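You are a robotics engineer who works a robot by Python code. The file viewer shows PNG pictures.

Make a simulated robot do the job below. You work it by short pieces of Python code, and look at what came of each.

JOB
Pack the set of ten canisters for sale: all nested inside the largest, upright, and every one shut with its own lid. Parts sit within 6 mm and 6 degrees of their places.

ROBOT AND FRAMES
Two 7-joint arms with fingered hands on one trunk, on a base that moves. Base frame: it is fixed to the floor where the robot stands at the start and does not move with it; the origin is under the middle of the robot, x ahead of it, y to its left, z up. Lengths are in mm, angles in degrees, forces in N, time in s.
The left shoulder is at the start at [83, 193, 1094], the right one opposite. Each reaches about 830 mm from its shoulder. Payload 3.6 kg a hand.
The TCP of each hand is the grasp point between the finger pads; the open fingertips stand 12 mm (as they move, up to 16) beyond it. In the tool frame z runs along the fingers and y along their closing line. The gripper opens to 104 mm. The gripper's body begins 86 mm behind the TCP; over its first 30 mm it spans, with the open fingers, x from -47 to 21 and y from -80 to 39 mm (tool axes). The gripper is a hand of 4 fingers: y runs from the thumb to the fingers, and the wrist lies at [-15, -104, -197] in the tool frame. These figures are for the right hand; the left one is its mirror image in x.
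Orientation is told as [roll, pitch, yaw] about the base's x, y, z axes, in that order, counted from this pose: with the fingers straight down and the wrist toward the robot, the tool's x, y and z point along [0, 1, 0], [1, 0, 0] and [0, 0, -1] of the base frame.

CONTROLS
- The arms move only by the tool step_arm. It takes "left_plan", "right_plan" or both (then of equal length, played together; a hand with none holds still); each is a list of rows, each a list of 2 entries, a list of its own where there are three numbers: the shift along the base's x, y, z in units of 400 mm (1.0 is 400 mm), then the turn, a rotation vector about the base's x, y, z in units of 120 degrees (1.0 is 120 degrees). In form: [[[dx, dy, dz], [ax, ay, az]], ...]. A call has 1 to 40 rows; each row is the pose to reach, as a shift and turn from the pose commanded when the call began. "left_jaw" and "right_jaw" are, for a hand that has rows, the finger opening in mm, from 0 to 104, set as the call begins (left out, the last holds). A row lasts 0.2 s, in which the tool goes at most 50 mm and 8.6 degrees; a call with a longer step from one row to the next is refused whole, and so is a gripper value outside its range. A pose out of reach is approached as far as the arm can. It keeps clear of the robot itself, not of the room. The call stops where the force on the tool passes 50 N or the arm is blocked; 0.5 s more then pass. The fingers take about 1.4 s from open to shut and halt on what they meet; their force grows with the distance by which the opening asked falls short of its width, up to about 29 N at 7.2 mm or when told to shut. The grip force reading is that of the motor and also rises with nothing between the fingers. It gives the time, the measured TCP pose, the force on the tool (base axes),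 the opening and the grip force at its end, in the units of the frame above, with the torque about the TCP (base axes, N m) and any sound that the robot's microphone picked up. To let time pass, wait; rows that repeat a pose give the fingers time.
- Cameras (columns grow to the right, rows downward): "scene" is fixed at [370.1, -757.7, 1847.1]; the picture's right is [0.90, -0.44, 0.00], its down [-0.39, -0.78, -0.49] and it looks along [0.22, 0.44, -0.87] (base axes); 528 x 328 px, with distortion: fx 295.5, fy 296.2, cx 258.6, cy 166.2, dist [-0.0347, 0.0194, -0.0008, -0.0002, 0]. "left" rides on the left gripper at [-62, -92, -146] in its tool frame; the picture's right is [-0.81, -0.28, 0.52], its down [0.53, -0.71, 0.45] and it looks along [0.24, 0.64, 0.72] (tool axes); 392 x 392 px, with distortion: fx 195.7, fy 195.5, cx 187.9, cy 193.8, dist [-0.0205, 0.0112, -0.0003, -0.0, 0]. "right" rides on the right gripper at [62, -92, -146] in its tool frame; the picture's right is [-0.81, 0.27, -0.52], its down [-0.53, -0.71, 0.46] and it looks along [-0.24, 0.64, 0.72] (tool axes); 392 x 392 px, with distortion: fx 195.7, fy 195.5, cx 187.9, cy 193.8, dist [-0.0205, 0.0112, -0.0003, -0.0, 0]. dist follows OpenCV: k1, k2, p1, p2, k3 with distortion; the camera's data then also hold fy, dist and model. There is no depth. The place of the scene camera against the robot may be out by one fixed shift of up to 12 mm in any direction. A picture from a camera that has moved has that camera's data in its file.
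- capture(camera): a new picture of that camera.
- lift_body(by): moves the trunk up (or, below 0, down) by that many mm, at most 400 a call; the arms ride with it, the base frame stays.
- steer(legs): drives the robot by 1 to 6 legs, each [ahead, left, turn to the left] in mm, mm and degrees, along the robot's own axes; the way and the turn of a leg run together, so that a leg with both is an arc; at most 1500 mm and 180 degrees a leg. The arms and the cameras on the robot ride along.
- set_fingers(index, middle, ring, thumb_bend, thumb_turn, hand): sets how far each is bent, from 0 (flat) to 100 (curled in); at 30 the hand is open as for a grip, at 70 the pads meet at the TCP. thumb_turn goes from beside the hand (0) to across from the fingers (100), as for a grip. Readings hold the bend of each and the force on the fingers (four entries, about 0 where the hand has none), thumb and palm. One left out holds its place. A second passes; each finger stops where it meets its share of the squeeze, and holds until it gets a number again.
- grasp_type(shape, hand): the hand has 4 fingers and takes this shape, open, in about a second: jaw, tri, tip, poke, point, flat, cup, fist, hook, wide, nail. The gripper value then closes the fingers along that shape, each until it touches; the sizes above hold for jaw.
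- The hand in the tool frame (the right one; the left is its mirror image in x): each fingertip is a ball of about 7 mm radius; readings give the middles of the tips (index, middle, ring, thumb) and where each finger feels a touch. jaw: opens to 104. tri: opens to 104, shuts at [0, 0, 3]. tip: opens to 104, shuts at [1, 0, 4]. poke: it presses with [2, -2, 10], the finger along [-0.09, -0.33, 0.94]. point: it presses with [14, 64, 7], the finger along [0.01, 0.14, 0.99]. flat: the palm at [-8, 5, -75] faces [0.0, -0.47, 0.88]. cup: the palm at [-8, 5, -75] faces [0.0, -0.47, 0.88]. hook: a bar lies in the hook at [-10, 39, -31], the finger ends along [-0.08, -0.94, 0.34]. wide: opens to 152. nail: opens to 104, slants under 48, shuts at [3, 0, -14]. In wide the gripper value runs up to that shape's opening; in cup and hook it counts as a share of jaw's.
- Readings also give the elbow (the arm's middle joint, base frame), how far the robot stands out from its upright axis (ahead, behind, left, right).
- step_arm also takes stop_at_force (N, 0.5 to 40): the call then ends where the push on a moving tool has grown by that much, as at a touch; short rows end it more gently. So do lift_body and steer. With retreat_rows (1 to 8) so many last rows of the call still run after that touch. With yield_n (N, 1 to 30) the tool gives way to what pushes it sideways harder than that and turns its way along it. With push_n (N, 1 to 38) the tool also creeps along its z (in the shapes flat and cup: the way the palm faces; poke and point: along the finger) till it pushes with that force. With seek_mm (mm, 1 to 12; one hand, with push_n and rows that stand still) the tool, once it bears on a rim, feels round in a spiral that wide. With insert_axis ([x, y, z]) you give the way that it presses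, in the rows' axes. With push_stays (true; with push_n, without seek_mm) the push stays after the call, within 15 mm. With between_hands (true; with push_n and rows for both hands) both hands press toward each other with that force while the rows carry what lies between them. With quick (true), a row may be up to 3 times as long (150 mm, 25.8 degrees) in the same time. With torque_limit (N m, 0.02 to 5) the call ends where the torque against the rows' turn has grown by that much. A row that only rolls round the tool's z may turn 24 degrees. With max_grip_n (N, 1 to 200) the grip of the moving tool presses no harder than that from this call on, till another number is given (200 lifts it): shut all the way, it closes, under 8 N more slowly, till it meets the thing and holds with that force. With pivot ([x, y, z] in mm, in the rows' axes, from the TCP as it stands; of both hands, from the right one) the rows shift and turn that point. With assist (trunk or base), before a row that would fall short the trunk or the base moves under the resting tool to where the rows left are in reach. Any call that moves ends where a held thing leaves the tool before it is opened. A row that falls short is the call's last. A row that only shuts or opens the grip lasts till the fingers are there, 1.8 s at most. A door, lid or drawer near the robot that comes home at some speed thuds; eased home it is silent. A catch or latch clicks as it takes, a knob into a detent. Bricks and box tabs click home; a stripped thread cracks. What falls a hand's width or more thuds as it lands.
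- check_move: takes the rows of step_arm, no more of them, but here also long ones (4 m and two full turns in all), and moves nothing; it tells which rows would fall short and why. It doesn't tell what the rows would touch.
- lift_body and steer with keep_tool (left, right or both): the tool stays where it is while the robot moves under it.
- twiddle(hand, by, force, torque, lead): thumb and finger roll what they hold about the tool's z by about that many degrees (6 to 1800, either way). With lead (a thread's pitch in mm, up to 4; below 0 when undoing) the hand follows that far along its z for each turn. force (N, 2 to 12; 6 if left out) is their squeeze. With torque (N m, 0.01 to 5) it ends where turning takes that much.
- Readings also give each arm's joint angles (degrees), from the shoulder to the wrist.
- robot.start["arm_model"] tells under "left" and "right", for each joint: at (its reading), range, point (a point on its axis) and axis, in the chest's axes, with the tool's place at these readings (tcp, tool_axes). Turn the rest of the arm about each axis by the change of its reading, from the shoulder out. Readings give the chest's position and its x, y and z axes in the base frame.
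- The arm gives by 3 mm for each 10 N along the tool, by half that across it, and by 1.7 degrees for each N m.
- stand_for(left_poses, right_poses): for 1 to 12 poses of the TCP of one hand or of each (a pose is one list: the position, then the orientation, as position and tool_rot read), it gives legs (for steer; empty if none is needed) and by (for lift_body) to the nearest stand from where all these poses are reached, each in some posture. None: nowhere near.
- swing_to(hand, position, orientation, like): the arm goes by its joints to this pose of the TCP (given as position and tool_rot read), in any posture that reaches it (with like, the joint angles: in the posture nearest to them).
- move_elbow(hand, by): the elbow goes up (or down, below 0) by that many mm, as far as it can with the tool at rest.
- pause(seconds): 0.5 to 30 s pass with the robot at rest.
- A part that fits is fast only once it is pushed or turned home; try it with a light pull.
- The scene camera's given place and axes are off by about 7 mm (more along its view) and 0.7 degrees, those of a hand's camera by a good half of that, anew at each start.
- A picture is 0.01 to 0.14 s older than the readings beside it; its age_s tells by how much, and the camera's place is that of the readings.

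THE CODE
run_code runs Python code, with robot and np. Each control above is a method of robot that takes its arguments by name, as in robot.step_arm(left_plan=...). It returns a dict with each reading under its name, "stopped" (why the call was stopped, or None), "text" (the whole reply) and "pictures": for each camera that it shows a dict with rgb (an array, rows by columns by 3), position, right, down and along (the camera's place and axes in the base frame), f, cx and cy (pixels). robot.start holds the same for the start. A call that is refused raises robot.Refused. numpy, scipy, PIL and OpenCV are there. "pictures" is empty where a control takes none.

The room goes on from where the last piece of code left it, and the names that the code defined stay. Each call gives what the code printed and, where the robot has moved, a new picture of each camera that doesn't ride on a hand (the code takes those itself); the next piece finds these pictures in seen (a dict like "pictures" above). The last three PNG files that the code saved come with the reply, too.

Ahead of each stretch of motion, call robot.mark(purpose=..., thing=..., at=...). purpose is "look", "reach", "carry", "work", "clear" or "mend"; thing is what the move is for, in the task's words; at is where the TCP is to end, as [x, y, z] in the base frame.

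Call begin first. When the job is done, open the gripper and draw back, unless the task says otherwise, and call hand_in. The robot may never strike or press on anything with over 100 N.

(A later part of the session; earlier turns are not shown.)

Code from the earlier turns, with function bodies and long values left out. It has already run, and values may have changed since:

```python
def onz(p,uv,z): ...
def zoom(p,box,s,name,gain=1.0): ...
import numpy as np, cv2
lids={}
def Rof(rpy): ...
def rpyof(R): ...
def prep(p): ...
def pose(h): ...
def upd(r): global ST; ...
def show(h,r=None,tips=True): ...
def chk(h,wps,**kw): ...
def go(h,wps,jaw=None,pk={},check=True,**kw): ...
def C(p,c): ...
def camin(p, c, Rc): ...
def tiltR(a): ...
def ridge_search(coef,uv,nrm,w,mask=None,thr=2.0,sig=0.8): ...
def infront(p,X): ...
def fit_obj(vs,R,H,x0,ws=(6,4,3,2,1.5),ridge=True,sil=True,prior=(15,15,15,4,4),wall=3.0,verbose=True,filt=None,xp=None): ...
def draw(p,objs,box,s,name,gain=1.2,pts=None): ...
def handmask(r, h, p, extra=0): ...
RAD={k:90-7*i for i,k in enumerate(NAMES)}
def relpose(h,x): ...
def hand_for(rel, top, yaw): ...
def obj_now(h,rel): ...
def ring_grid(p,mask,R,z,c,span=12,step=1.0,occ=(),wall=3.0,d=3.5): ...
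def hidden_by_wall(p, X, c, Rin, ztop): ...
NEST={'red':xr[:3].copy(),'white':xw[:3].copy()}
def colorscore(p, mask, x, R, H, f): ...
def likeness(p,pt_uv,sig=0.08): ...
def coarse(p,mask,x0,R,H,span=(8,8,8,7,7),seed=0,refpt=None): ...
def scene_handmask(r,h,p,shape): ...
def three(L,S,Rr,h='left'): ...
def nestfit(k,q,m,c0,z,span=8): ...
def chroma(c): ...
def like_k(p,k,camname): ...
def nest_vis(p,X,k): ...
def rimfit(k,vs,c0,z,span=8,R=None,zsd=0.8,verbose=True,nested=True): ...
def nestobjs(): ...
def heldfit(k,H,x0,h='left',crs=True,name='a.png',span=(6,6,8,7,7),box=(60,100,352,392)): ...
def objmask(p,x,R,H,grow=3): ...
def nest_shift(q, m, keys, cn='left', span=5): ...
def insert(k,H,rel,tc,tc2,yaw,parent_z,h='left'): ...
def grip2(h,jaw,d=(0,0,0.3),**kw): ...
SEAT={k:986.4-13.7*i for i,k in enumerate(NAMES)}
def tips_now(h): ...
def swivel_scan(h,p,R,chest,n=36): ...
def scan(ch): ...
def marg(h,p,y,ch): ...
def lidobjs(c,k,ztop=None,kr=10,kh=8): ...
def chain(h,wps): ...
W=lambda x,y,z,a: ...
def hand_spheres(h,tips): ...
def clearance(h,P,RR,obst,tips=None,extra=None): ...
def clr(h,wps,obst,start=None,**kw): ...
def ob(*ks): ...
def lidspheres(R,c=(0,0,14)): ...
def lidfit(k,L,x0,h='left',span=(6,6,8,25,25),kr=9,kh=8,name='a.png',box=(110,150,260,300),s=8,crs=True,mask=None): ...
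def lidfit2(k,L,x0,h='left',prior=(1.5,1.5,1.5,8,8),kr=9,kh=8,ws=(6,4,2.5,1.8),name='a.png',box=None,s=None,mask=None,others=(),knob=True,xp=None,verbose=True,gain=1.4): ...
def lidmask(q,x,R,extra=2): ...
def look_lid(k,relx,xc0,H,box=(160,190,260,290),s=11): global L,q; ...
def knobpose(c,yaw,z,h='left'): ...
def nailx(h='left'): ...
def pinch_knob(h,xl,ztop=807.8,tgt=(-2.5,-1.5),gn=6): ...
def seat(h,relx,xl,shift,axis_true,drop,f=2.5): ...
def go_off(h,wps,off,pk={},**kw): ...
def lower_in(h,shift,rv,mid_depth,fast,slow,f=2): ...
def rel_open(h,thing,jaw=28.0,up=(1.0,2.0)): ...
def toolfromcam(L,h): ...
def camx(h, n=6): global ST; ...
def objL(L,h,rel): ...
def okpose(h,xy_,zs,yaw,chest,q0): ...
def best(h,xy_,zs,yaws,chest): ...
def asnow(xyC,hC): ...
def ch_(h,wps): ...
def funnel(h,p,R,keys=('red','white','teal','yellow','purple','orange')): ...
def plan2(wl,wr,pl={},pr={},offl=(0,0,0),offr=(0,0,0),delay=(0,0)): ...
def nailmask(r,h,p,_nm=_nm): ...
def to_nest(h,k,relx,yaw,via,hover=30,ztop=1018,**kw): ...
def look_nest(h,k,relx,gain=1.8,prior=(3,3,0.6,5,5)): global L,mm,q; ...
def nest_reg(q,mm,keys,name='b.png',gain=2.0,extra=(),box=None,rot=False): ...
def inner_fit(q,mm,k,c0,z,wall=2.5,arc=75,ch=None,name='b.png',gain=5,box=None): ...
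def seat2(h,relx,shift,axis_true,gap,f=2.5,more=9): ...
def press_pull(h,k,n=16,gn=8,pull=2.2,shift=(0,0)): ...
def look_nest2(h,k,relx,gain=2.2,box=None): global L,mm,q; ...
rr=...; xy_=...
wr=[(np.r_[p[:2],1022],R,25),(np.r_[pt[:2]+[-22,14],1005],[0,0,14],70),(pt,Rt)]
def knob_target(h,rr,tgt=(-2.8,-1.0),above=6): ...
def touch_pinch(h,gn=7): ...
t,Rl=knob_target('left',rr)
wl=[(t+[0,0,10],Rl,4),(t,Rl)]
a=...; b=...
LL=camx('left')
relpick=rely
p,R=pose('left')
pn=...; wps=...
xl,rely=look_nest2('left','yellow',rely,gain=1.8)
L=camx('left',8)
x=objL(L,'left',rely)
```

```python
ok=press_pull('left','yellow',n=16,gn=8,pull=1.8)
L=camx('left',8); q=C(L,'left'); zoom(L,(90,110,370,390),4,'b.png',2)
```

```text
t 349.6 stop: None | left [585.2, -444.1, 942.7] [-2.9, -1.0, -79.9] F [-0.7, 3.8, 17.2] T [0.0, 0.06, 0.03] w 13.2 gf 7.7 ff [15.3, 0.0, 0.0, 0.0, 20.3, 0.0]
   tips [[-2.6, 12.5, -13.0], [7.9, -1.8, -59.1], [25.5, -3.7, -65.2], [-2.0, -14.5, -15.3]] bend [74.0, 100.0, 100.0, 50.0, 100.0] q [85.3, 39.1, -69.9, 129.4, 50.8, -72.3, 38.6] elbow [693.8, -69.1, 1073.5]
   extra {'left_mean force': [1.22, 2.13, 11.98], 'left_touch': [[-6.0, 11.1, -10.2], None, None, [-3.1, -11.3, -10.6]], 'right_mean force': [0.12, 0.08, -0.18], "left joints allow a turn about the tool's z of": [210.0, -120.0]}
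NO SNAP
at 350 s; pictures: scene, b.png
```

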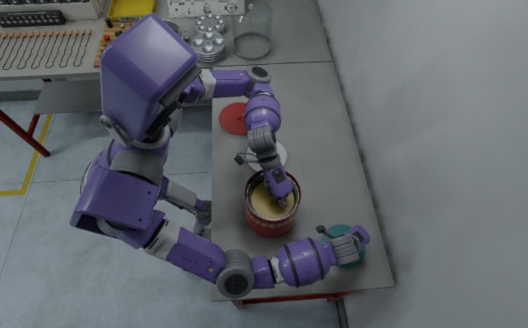

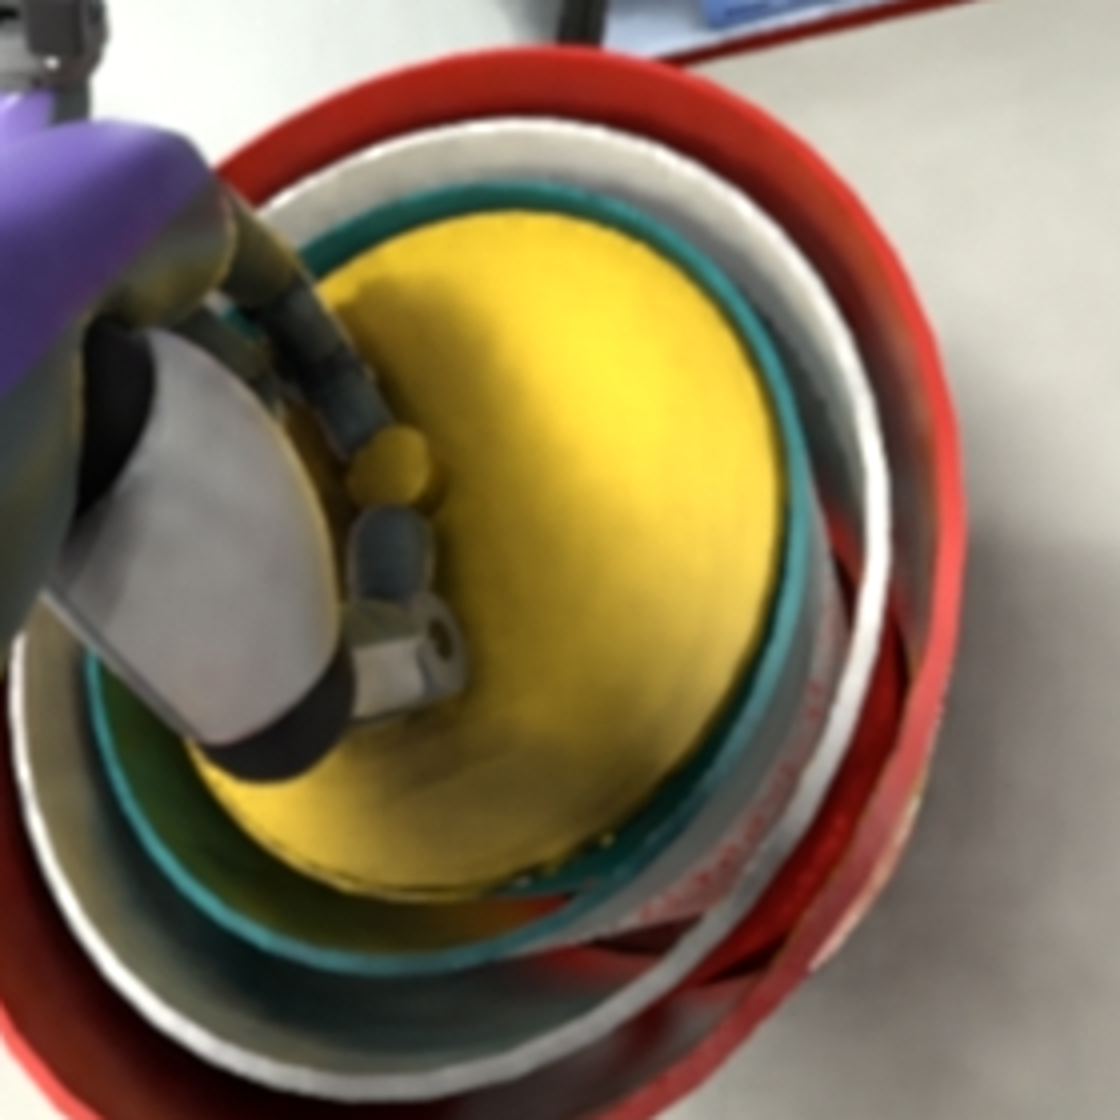

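```python
x=objL(L,'left',rely); m=nailmask(L['state'],'left',q)
xl2,_=lidfit2('yellow',L,x,name='a.png',prior=(2,2,1.0,5,5),kr=9.3,kh=9.3,ws=(3,2,1.5),gain=1.8)
mm=m|lidmask(q,xl2,69,2)
d=nest_reg(q,mm,['white','teal'],gain=2,box=(90,110,370,390)); print('offset',(xl2[:3]-np.r_[NEST['yellow'][:2],SEAT['yellow']]-d).round(1))
zoom(L,(130,270,280,350),9,'c.png',2.5)
```

```text
yellow lid [ 579.8 -443.5  951.1   -1.1    1.1] n 91 med 0.25 sd [0.16 0.16 0.28 0.4  0.48] rel [-5.9 -1.1 -8.4] [-0.028  0.002 -1.   ]
nest seen at [-1.11  0.89  0.73] med 0.16 {'white': (68, 0.09), 'teal': (33, -0.45)}
offset [-2.  -0.   5.1]
at 350 s; pictures: a.png, b.png, c.png
```

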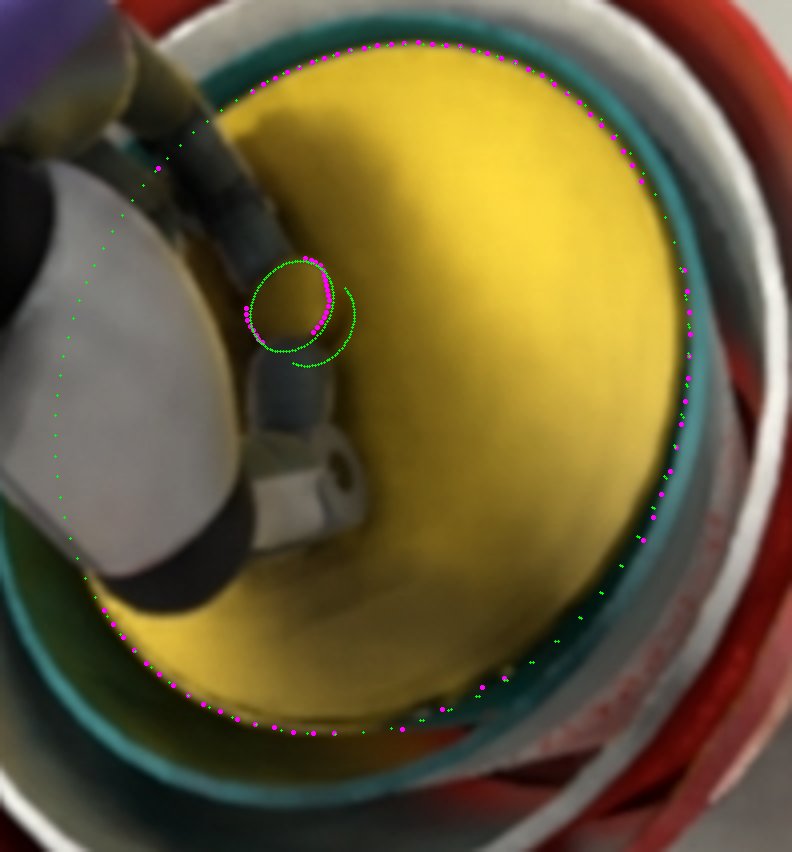

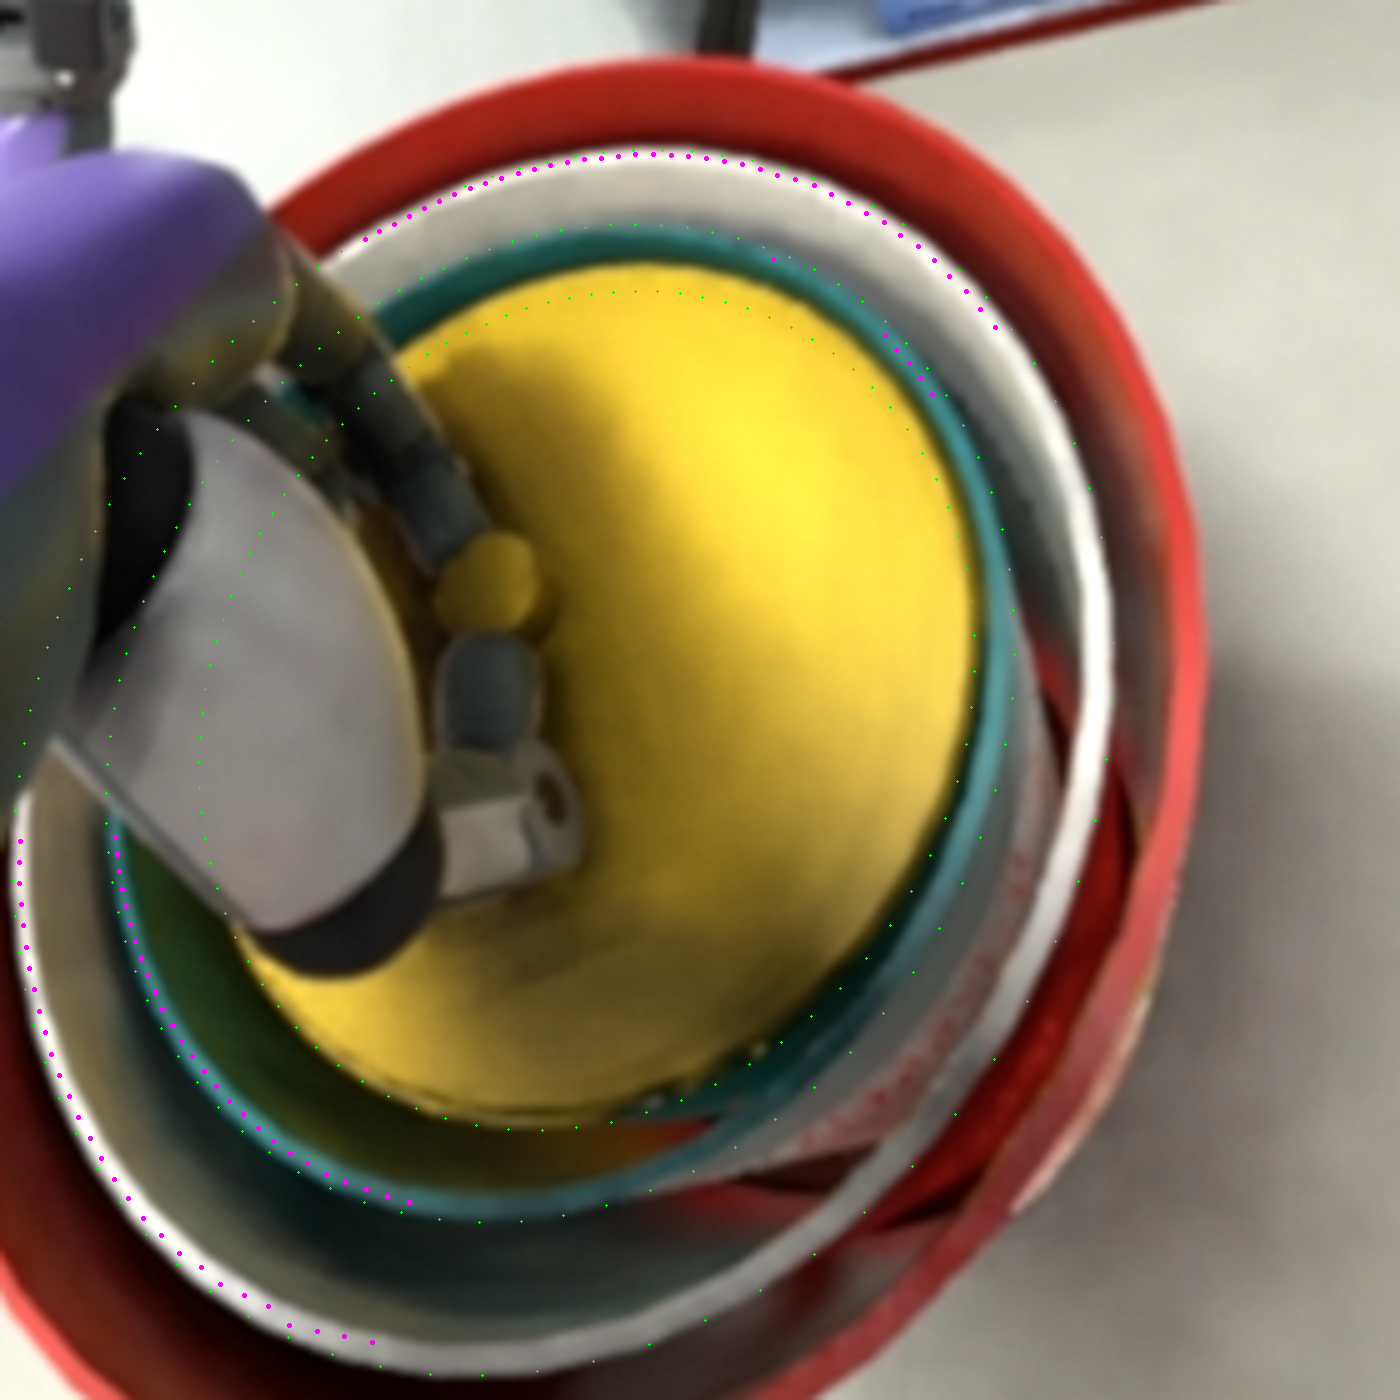

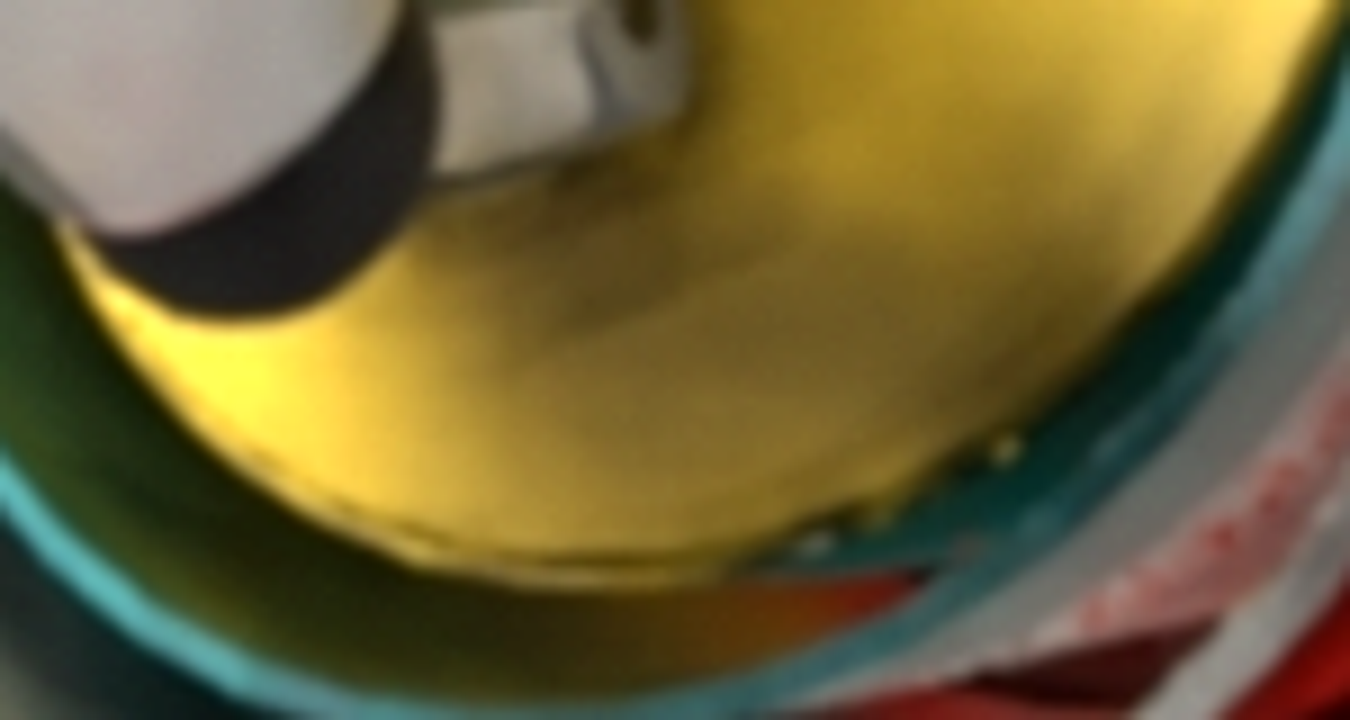

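```python
c0=np.array([580.5,-443.5])
for (u,v),(u2,v2) in (((130,365),(125,380)),((250,460),(240,472)),((400,528),(395,555)),((580,548),(580,588)),((720,535),(730,575))):
    A=onz(q,[130+u/9-.5,270+v/9-.5],949.0)[0]; B=onz(q,[130+u2/9-.5,270+v2/9-.5],946)[0]
    print('angle',round(np.degrees(np.arctan2(*(A[:2]-c0)[::-1]))),'lid r',np.linalg.norm(A[:2]-c0).round(1),'rim r',np.linalg.norm(B[:2]-c0).round(1))
m2=m.astype(np.uint8); cv2.fillPoly(m2,[np.array([(130,295),(200,322),(260,290),(290,240),(300,300),(230,370),(120,350)],np.int32)],1)
xl3,_=lidfit2('yellow',L,x,name='a.png',prior=(2,2,1.0,5,5),kr=9.3,kh=9.3,ws=(3,2,1.5),gain=1.8,mask=m2>0)
print(q['position'], 'offset',(xl3[:3]-np.r_[NEST['yellow'][:2],SEAT['yellow']]-d).round(1))
```

```text
angle 44 lid r 69.0 rim r 71.4
angle 56 lid r 67.8 rim r 69.8
angle 69 lid r 67.1 rim r 69.3
angle 82 lid r 66.4 rim r 68.8
angle 91 lid r 66.4 rim r 68.6
yellow lid [ 5.809e+02 -4.456e+02  9.493e+02 -7.000e-01  2.600e+00] n 69 med 0.14 sd [0.13 0.33 0.49 0.39 0.61] rel [-5.1  1.2 -6.7] [-0.004  0.013 -1.   ]
[ 521.79073341 -370.46649819 1084.4042503 ] offset [-0.9 -2.2  3.3]
at 350 s; pictures: a.png
```

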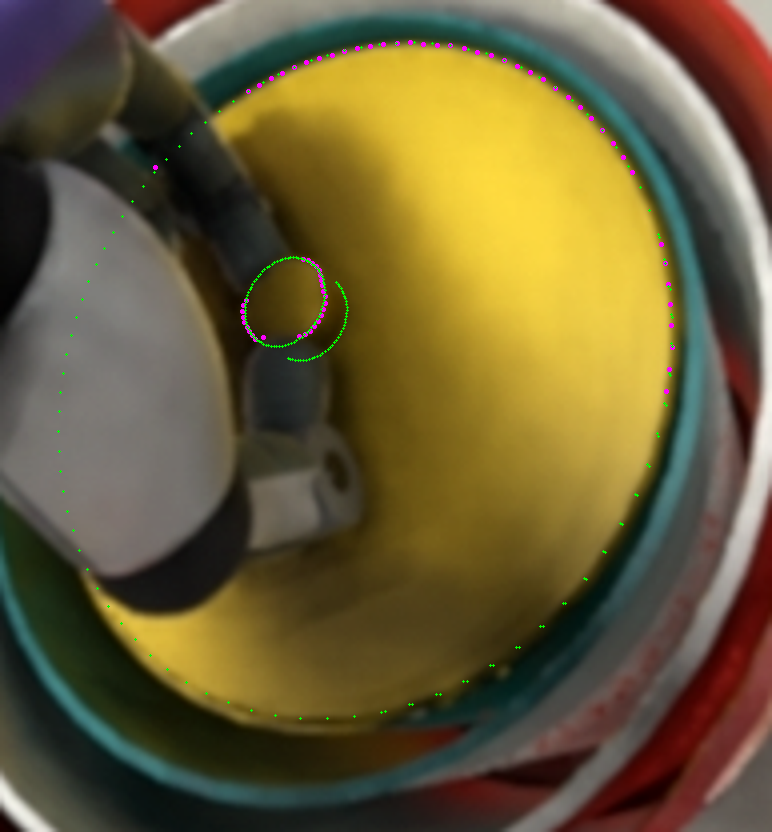

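```python
p,R=pose('left')
robot.mark(purpose='mend',thing='centre the cocked yellow lid',at=(p+[1.2,1.9,0]).round().tolist())
rows=[[list(np.array(dd)/400),[0,0,0]] for dd in ([0,0,6],[0,0,11],[0.5,0.8,11.5],[1.3,1.8,11.5],[1.3,1.8,9])]
r=upd(robot.step_arm(left_plan=rows)); show('left')
L=camx('left',8); q=C(L,'left'); zoom(L,(130,270,280,350),9,'c.png',2.5); print(objL(L,'left',rely))
```

```text
t 351.1 stop: None | left [588.6, -441.2, 943.8] [-2.8, -0.5, -79.9] F [0.1, -0.8, 0.8] T [0.0, 0.02, -0.01] w 12.4 gf 4.0 ff [4.1, 0.1, 0.0, 0.0, 4.2, 0.0]
   tips [[-2.6, 12.5, -13.0], [8.8, -3.5, -55.7], [24.2, -5.7, -63.0], [-2.0, -15.9, -14.9]] bend [74.0, 99.0, 100.0, 50.0, 100.0] q [85.5, 39.4, -69.6, 129.7, 51.6, -72.9, 38.5] elbow [697.7, -69.6, 1077.3]
   extra {'left_touch': [[-4.8, 6.7, -13.6], None, None, [-4.5, -11.9, -12.7]], "left joints allow a turn about the tool's z of": [210.0, -120.0]}
[ 5.81973170e+02 -4.41868105e+02  9.50125231e+02  5.55361864e-02
  3.22852395e-01]
at 351 s; pictures: scene, c.png
```

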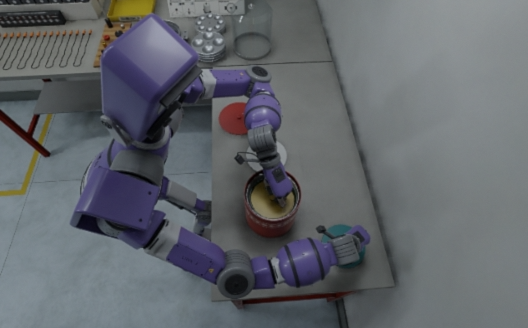

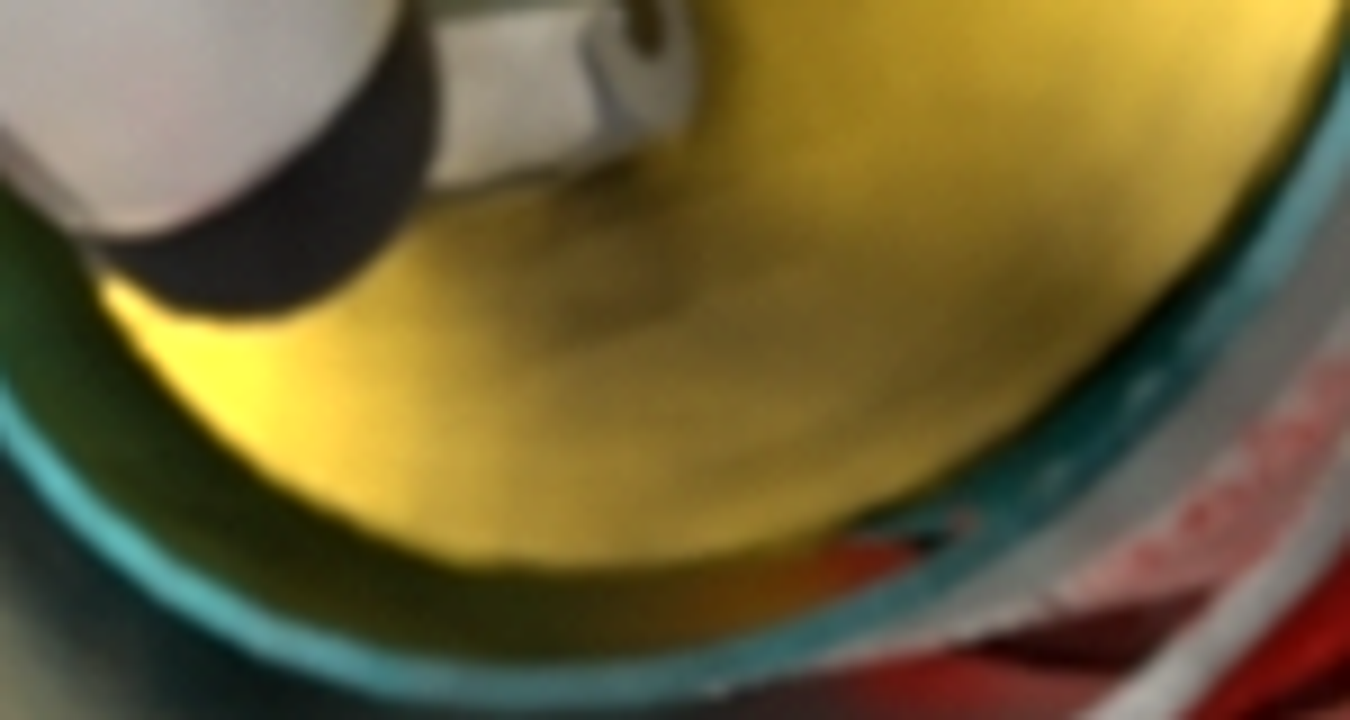

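```python
ok=press_pull('left','yellow',n=16,gn=8,pull=1.8)
L=camx('left',8); q=C(L,'left'); zoom(L,(90,110,370,390),4,'b.png',2)
```

```text
t 352.3 stop: None | left [586.9, -442.6, 940.2] [-2.6, -0.8, -80.0] F [-0.5, 2.8, 13.7] T [0.11, 0.04, -0.05] w 13.6 gf 7.7 ff [13.0, 0.0, 0.0, 0.1, 20.0, 0.1]
   tips [[-2.8, 12.7, -14.5], [8.6, -1.8, -58.0], [24.1, -4.2, -65.4], [-1.8, -15.2, -16.0]] bend [74.0, 100.0, 100.0, 50.0, 100.0] q [84.8, 39.4, -69.8, 129.5, 50.7, -72.3, 38.2] elbow [696.6, -68.6, 1073.4]
   extra {'left_mean force': [1.02, 1.77, 11.85], 'left_touch': [[-4.9, 10.5, -9.9], None, None, [-1.8, -12.8, -11.8]], 'right_mean force': [-0.08, 0.0, 0.29], "left joints allow a turn about the tool's z of": [210.0, -120.0], 'heard': 'snap'}
t 353.2 stop: None | left [587.3, -441.9, 942.2] [-2.8, -0.4, -79.8] F [-0.7, -1.0, -4.3] T [-0.01, -0.05, -0.01] w 11.3 gf 8.0 ff [6.9, 0.1, 0.0, 0.0, 6.2, 0.0]
   tips [[-3.5, 11.7, -13.5], [8.6, -1.8, -58.0], [24.1, -4.2, -65.4], [-1.5, -14.6, -14.5]] bend [74.0, 100.0, 100.0, 50.0, 100.0] q [85.2, 39.4, -69.5, 129.6, 51.5, -72.9, 38.3] elbow [696.5, -69.2, 1075.0]
   extra {'left_touch': [[-4.4, 7.6, -11.9], None, None, [-5.4, -10.3, -15.2]], "left joints allow a turn about the tool's z of": [210.0, -120.0]}
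at 353 s; pictures: scene, b.png
```

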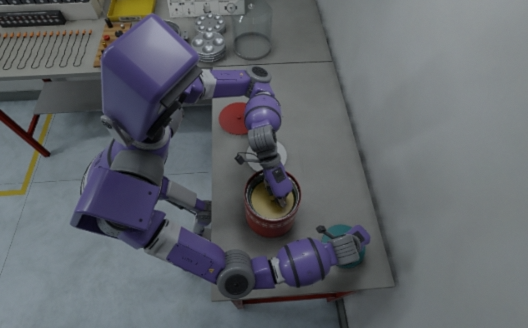

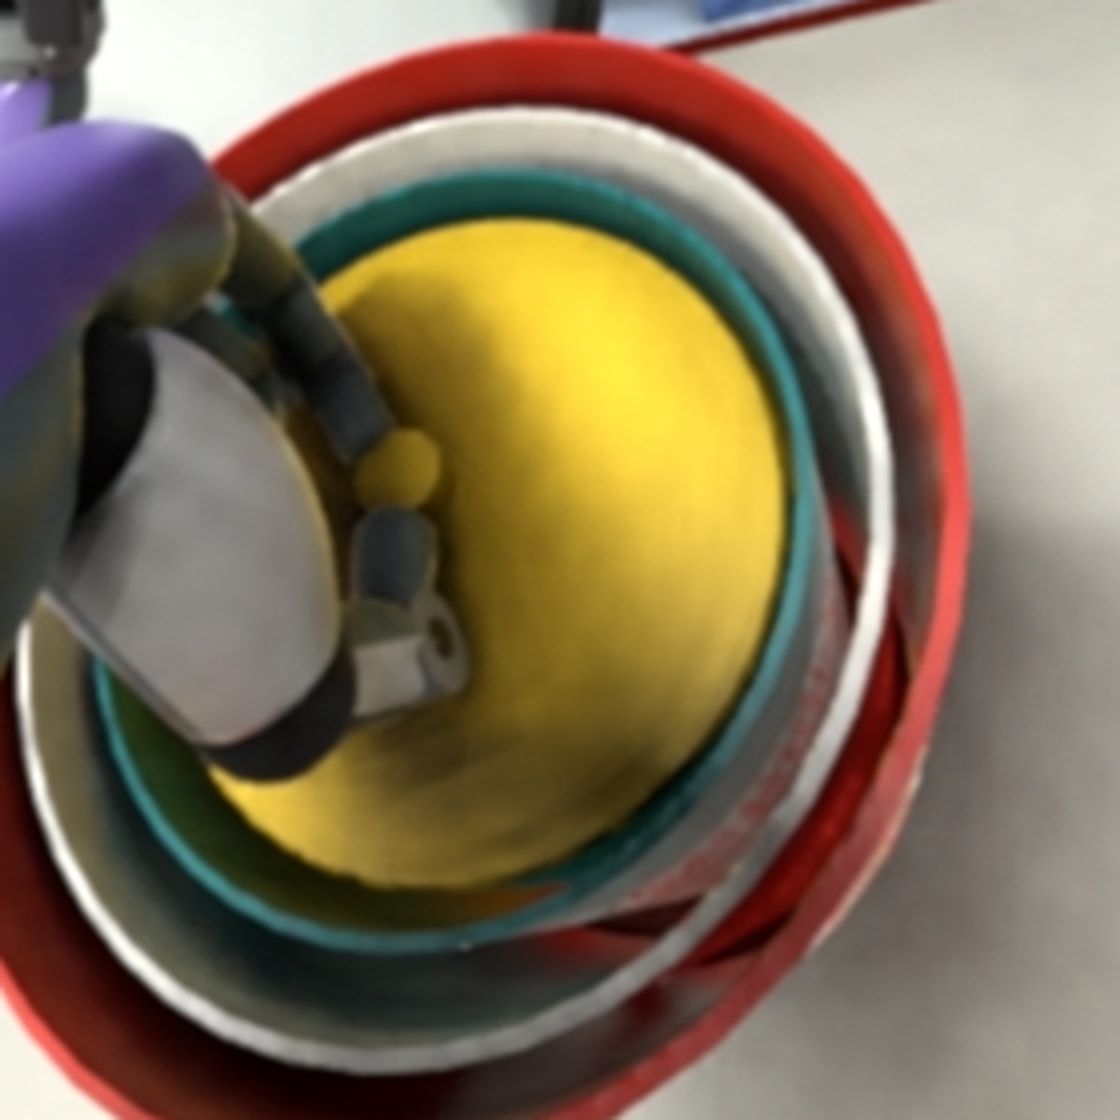

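```python
rel_open('left','yellow lid',jaw=24.0,up=(-1.0,1.0))
L=camx('left',8); q=C(L,'left'); m=nailmask(L['state'],'left',q)
fits={k:rimfit(k,[(q,m,'left')],NEST[k][:2],SEAT[k]+(3.5 if k=='yellow' else 0),span=3,zsd=0.5) for k in ('red','white','teal','yellow')}
draw(q,[(np.r_[fits[k],0,0],RAD[k],0.01) for k in fits],(80,100,370,392),4,'b.png',gain=1.8)
Rr=camx('right'); qr=C(Rr,'right')
xt,rr=lidfit2('teal',Rr,np.r_[lids['teal'][:2],807.8,0,0],h='right',name='a.png',prior=(6,6,0.5,0.01,0.01),kr=9.3,kh=9.3,gain=1.5,ws=(8,6,4,2.5,1.8))
p,R=pose('left'); pw,Rw=knobpose(lids['white'],-100,850)
wl=[(np.r_[p[:2],1024],R,25),(np.r_[pw[:2]+[-8,-22],1005],[0,0,-97],70),(pw,Rw)]
clr('left',wl[1:],ob('red'),start=(np.r_[p[:2],1012],R),extra=nailx()); print(chk('left',wl+[(pw-[0,0,52],Rw)]))
```

```text
t 354.1 stop: None | left [587.7, -441.5, 945.7] [-2.8, -0.5, -79.8] F [0.7, -0.6, -0.1] T [-0.01, -0.01, 0.02] w 19.1 gf 0.0 ff [0.0, 0.0, 0.0, 0.0, 0.0, 0.0]
   tips [[-2.6, 15.6, -14.2], [8.6, -1.8, -58.0], [24.1, -4.2, -65.4], [-1.9, -18.7, -13.8]] bend [73.0, 100.0, 100.0, 50.0, 100.0] q [85.5, 39.4, -69.2, 129.9, 51.8, -73.2, 38.4] elbow [697.2, -70.5, 1075.3]
   extra {"left joints allow a turn about the tool's z of": [210.0, -120.0]}
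red [ 582.8 -439.7  986.7] grid [ 582.1 -439.8] 55.8 n 69 med 0.18
white [ 582.6 -439.6  973.8] grid [ 582.7 -439.4] 64.6 n 90 med 0.11
teal [ 584.2 -443.2  959.3] grid [ 584.2 -442.9] 59.0 n 83 med 0.28
yellow [ 582.4 -443.4  948. ] grid [ 582.9 -443.8] 33.0 n 42 med 0.09
teal lid [ 757.6 -655.1  808.2   -0.     0. ] n 120 med 0.21 sd [0.14 0.13 0.27 0.01 0.01] rel [-0.2 -2.9 41.5] [ 0.002  0.    -1.   ]
clearance {'red': (29.8, 11, [-3.0, 16.0, -14.0])}
every row is in reach
at 354 s; pictures: scene, b.png, a.png
```

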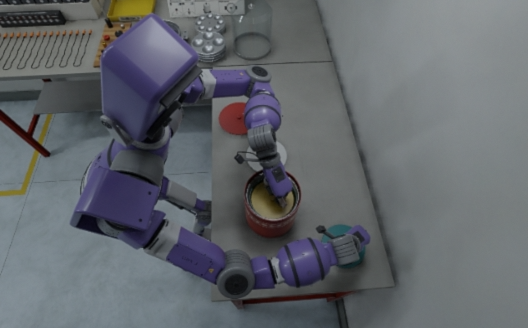

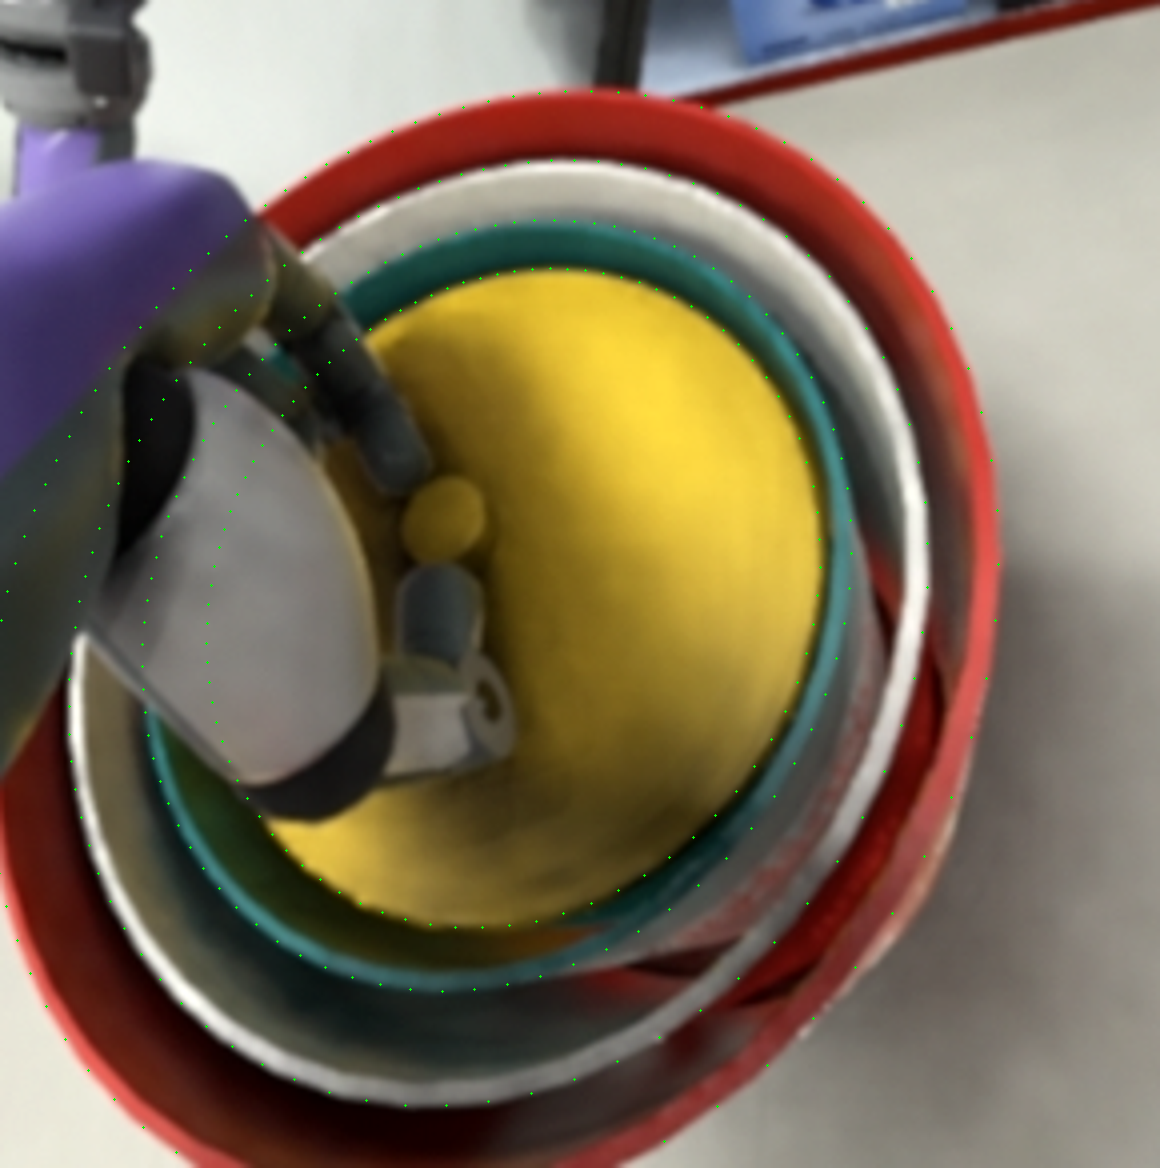

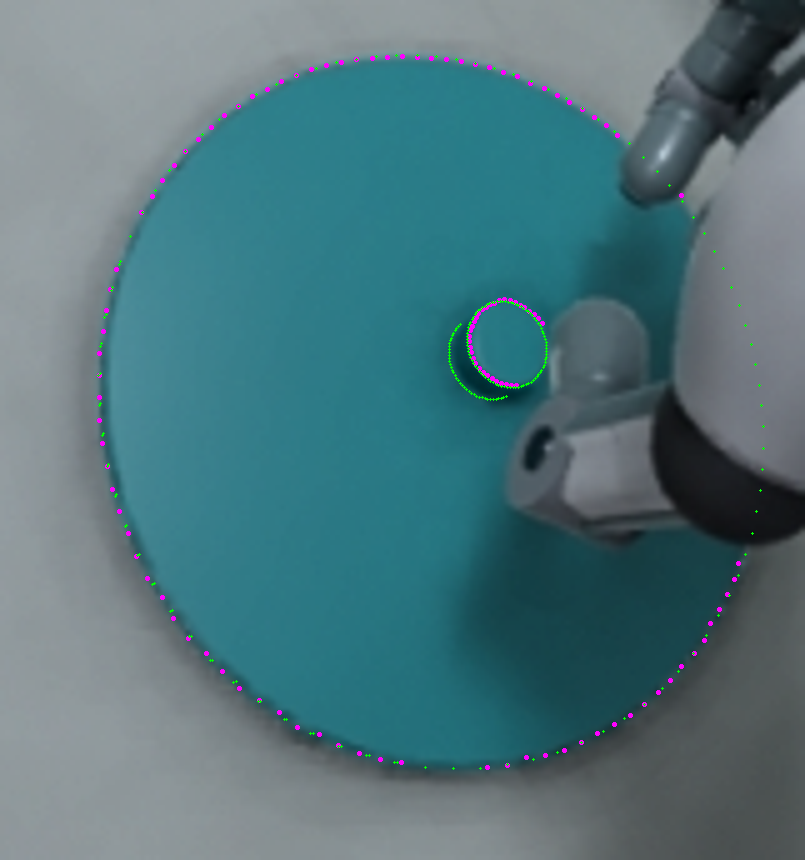

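```python
for k in fits: NEST[k][:2]=(NEST[k][:2]+2*fits[k][:2])/3
t,Rl=knob_target('right',rr,tgt=(-2.2,-1.0))
wr=[(t+[0,0,10],Rl,4),(t,Rl)]
a,b=plan2(wl,wr,dict(vmax=42,ramp=(0.25,0.5,0.75),endramp=(0.25,0.5,0.8)),dict(vmax=12,ramp=(0.5,),endramp=(0.4,0.7)),delay=(0,7))
robot.mark(purpose='reach',thing='teal lid (right hand), white lid (left hand)',at=[round(t[0]),round(t[1]),801])
r=upd(robot.step_arm(left_plan=a,right_plan=b)); show('left'); show('right')
touch_pinch('right',7)
Rr=camx('right'); qr=C(Rr,'right')
xl,relt=lidfit2('teal',Rr,np.r_[xt[:3],0,0],h='right',name='a.png',prior=(3,3,1,3,3),kr=9.3,kh=9.3,gain=1.5); relpick=relt
p,R=pose('right'); relt=(relpick[0]+[0,0,0.5],np.array([0.005,0.025,-1])/np.linalg.norm([0.005,0.025,1]))
wps,pn=to_nest('right','teal',relt,45,[(np.r_[p[:2]+[-18,20],1020],[0,0,16],80)],hover=36)
```

```text
rows [14, 12]
t 357.4 stop: None | left [681.2, -209.9, 850.5] [-0.2, 0.1, -99.8] F [0.1, -0.2, 0.1] T [0.0, 0.0, -0.05] w 25.1 gf 0.0 ff [0.1, 0.1, 0.1, 0.1, 0.1, 0.0]
   tips [[-3.3, 19.0, -14.0], [8.2, -3.6, -46.3], [25.0, -7.0, -55.2], [-2.5, -19.5, -15.4]] bend [71.0, 93.0, 95.0, 50.0, 100.0] q [61.2, 83.2, -63.5, 122.1, 94.4, -38.8, -40.8] elbow [614.2, 137.7, 1153.7]
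   extra {"left joints allow a turn about the tool's z of": [180.0, -20.0], "right joints allow a turn about the tool's z of": [100.0, -20.0]}
t 357.4 stop: None | right [759.2, -656.3, 806.9] [0.1, 0.0, 10.0] F [0.1, 0.3, 0.1] T [0.01, -0.01, 0.02] w 25.9 gf 0.1 ff [0.1, 0.1, 0.0, 0.1, 0.1, 0.0]
   tips [[2.1, 20.5, -13.8], [-7.7, -3.9, -47.8], [-25.1, -7.3, -56.0], [2.0, -20.7, -14.8]] bend [71.0, 93.0, 95.0, 50.0, 100.0] q [79.1, 14.5, -44.2, 48.9, 58.6, -55.1, -28.3] elbow [381.1, -606.4, 1034.6]
   extra {"left joints allow a turn about the tool's z of": [180.0, -20.0], "right joints allow a turn about the tool's z of": [100.0, -20.0]}
t 358.6 stop: stopped in row 4 (right hand): the force on the tool changed by as much as was asked; the commanded pose now lies on the row's line, as far along as the tool got | right [759.7, -657.2, 801.2] [0.1, -0.1, 10.0] F [0.6, 0.1, 1.3] T [-0.03, -0.03, 0.0] w 26.0 gf 0.1 ff [0.9, 0.0, 0.0, 0.1, 0.0, 0.1]
   extra {'right_touch': [[6.0, 16.3, -7.0], None, None, None], "right joints allow a turn about the tool's z of": [100.0, -10.0], 'stopped in row 4 (right hand)': "the force on the tool changed by as much as was asked; the commanded pose now lies on the row's line, as far along as the tool got"}
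t 360.7 stop: None | right [760.2, -657.5, 800.4] [0.1, -0.1, 10.0] F [-1.1, -0.3, 3.3] T [0.02, 0.02, 0.02] w 14.4 gf 6.7 ff [7.5, 0.1, 0.0, 0.0, 8.8, 0.1]
   tips [[3.8, 12.6, -13.9], [-7.8, -2.3, -58.1], [-24.3, -5.2, -64.9], [2.8, -15.2, -14.6]] bend [74.0, 100.0, 100.0, 50.0, 100.0] q [79.2, 13.7, -43.9, 46.6, 59.0, -54.1, -29.9] elbow [385.2, -602.5, 1033.6]
   extra {'left_mean force': [0.02, -0.3, 0.04], 'right_mean force': [-0.75, -1.06, 3.94], 'right_touch': [[4.4, 10.1, -12.8], None, None, [3.1, -9.6, -13.2]], "right joints allow a turn about the tool's z of": [100.0, -10.0]}
teal lid [ 7.580e+02 -6.541e+02  8.082e+02  4.000e-01  5.000e-01] n 103 med 0.18 sd [0.13 0.14 0.24 0.31 0.31] rel [ 3.4 -1.3 -7.6] [-0.007  0.009 -1.   ]
clearance {'red': (28.8, 46, [-28.0, -68.0, -4.0])}
every row is in reach
[(71, 1019), (63, 1019), (55, 1018), (47, 1018), (39, 1018), (31, 1018), (23, 1018), (15, 1018), (8, 1016), (2, 1010), (0, 1003), (0, 995), (0, 990), (0, 988)]
{'red': (27.3, [8.0, 52.0, -38.0]), 'white': (26.4, [8.0, 52.0, -38.0])}
at 361 s; pictures: scene, a.png
```

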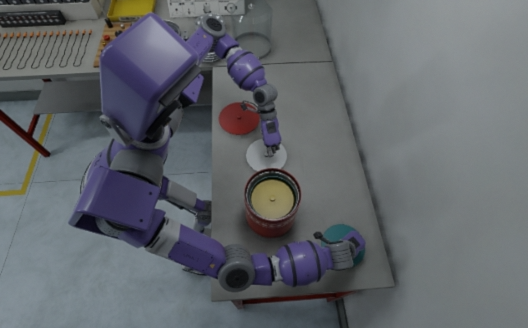

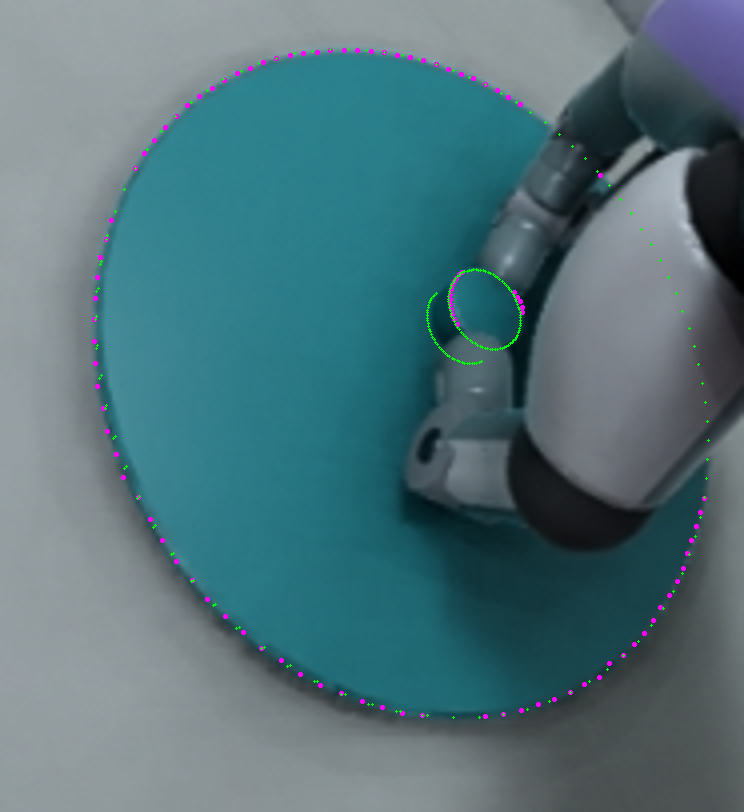

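```python
wps,pn=to_nest('right','teal',relt,50,[(np.r_[p[:2]+[-18,20],1020],[0,0,16],80)],hover=30)
robot.mark(purpose='carry',thing='teal lid onto the teal canister in the nest',at=(pn-[0,0,27]).round().tolist())
r=go('right',wps,pk=dict(vmax=36,ramp=(0.2,0.25,0.45,0.7),endramp=(0.2,0.35,0.5,0.7)))
xl,relt=look_nest2('right','teal',relt,gain=1.8)
fits={k:rimfit(k,[(q,mm,'right')],NEST[k][:2],SEAT[k],span=3,zsd=0.8) for k in ('red','white')}
print({k:(fits[k][:2]-NEST[k][:2]).round(1) for k in fits})
```

```text
clearance {'red': (28.8, 46, [-28.0, -68.0, -4.0])}
every row is in reach
[(66, 1019), (58, 1018), (51, 1018), (43, 1018), (35, 1018), (27, 1018), (19, 1018), (11, 1016), (4, 1012), (1, 1005), (0, 997), (0, 989), (0, 984), (0, 982)]
{'red': (27.6, [8.0, 52.0, -38.0]), 'white': (26.5, [3.0, -42.0, -28.0])}
t 364.7 stop: None | right [587.2, -443.1, 980.8] [0.4, -1.3, 50.0] F [-0.2, 0.0, -0.3] T [0.02, -0.02, -0.01] w 13.8 gf 6.7 ff [5.5, 0.0, 0.0, 0.1, 5.4, 0.0]
   tips [[3.8, 12.6, -13.9], [-7.6, -2.7, -59.5], [-24.4, -4.4, -66.8], [2.8, -15.2, -14.6]] bend [74.0, 100.0, 100.0, 50.0, 100.0] q [72.9, 29.0, -42.8, 119.2, 74.5, -87.4, -13.4] elbow [311.4, -649.7, 1024.0]
   extra {'right_touch': [[3.7, 9.2, -14.7], None, None, [3.4, -9.6, -15.0]], "right joints allow a turn about the tool's z of": [150.0, -180.0]}
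teal lid [ 5.852e+02 -4.410e+02  9.881e+02  7.000e-01 -7.000e-01] n 100 med 0.12 sd [0.15 0.15 0.24 0.23 0.37] rel [ 2.9  0.2 -7.3] [ 0.008  0.005 -1.   ]
nest seen at [-0.8  -0.05  1.89] med 0.11 {'white': (24, 0.08)}
offset by outer rims [ 1.6  2.3 27.3]
teal inner edge centre [ 581.4 -444.7] z 959.8 n 61 med 0.35
offset by inner edge [3.8 3.7] by NEST [ 0.8  2.3 29.1]
red [ 582.5 -439.6  987.4] grid [ 583.7 -439.1] 64.2 n 80 med 0.21
white [ 582.7 -438.7  972.8] grid [ 583.3 -437.7] 21.1 n 20 med 0.11
{'red': array([-0.2,  0. ]), 'white': array([-0.1,  1. ])}
at 365 s; pictures: scene, a.png, b.png, c.png
```

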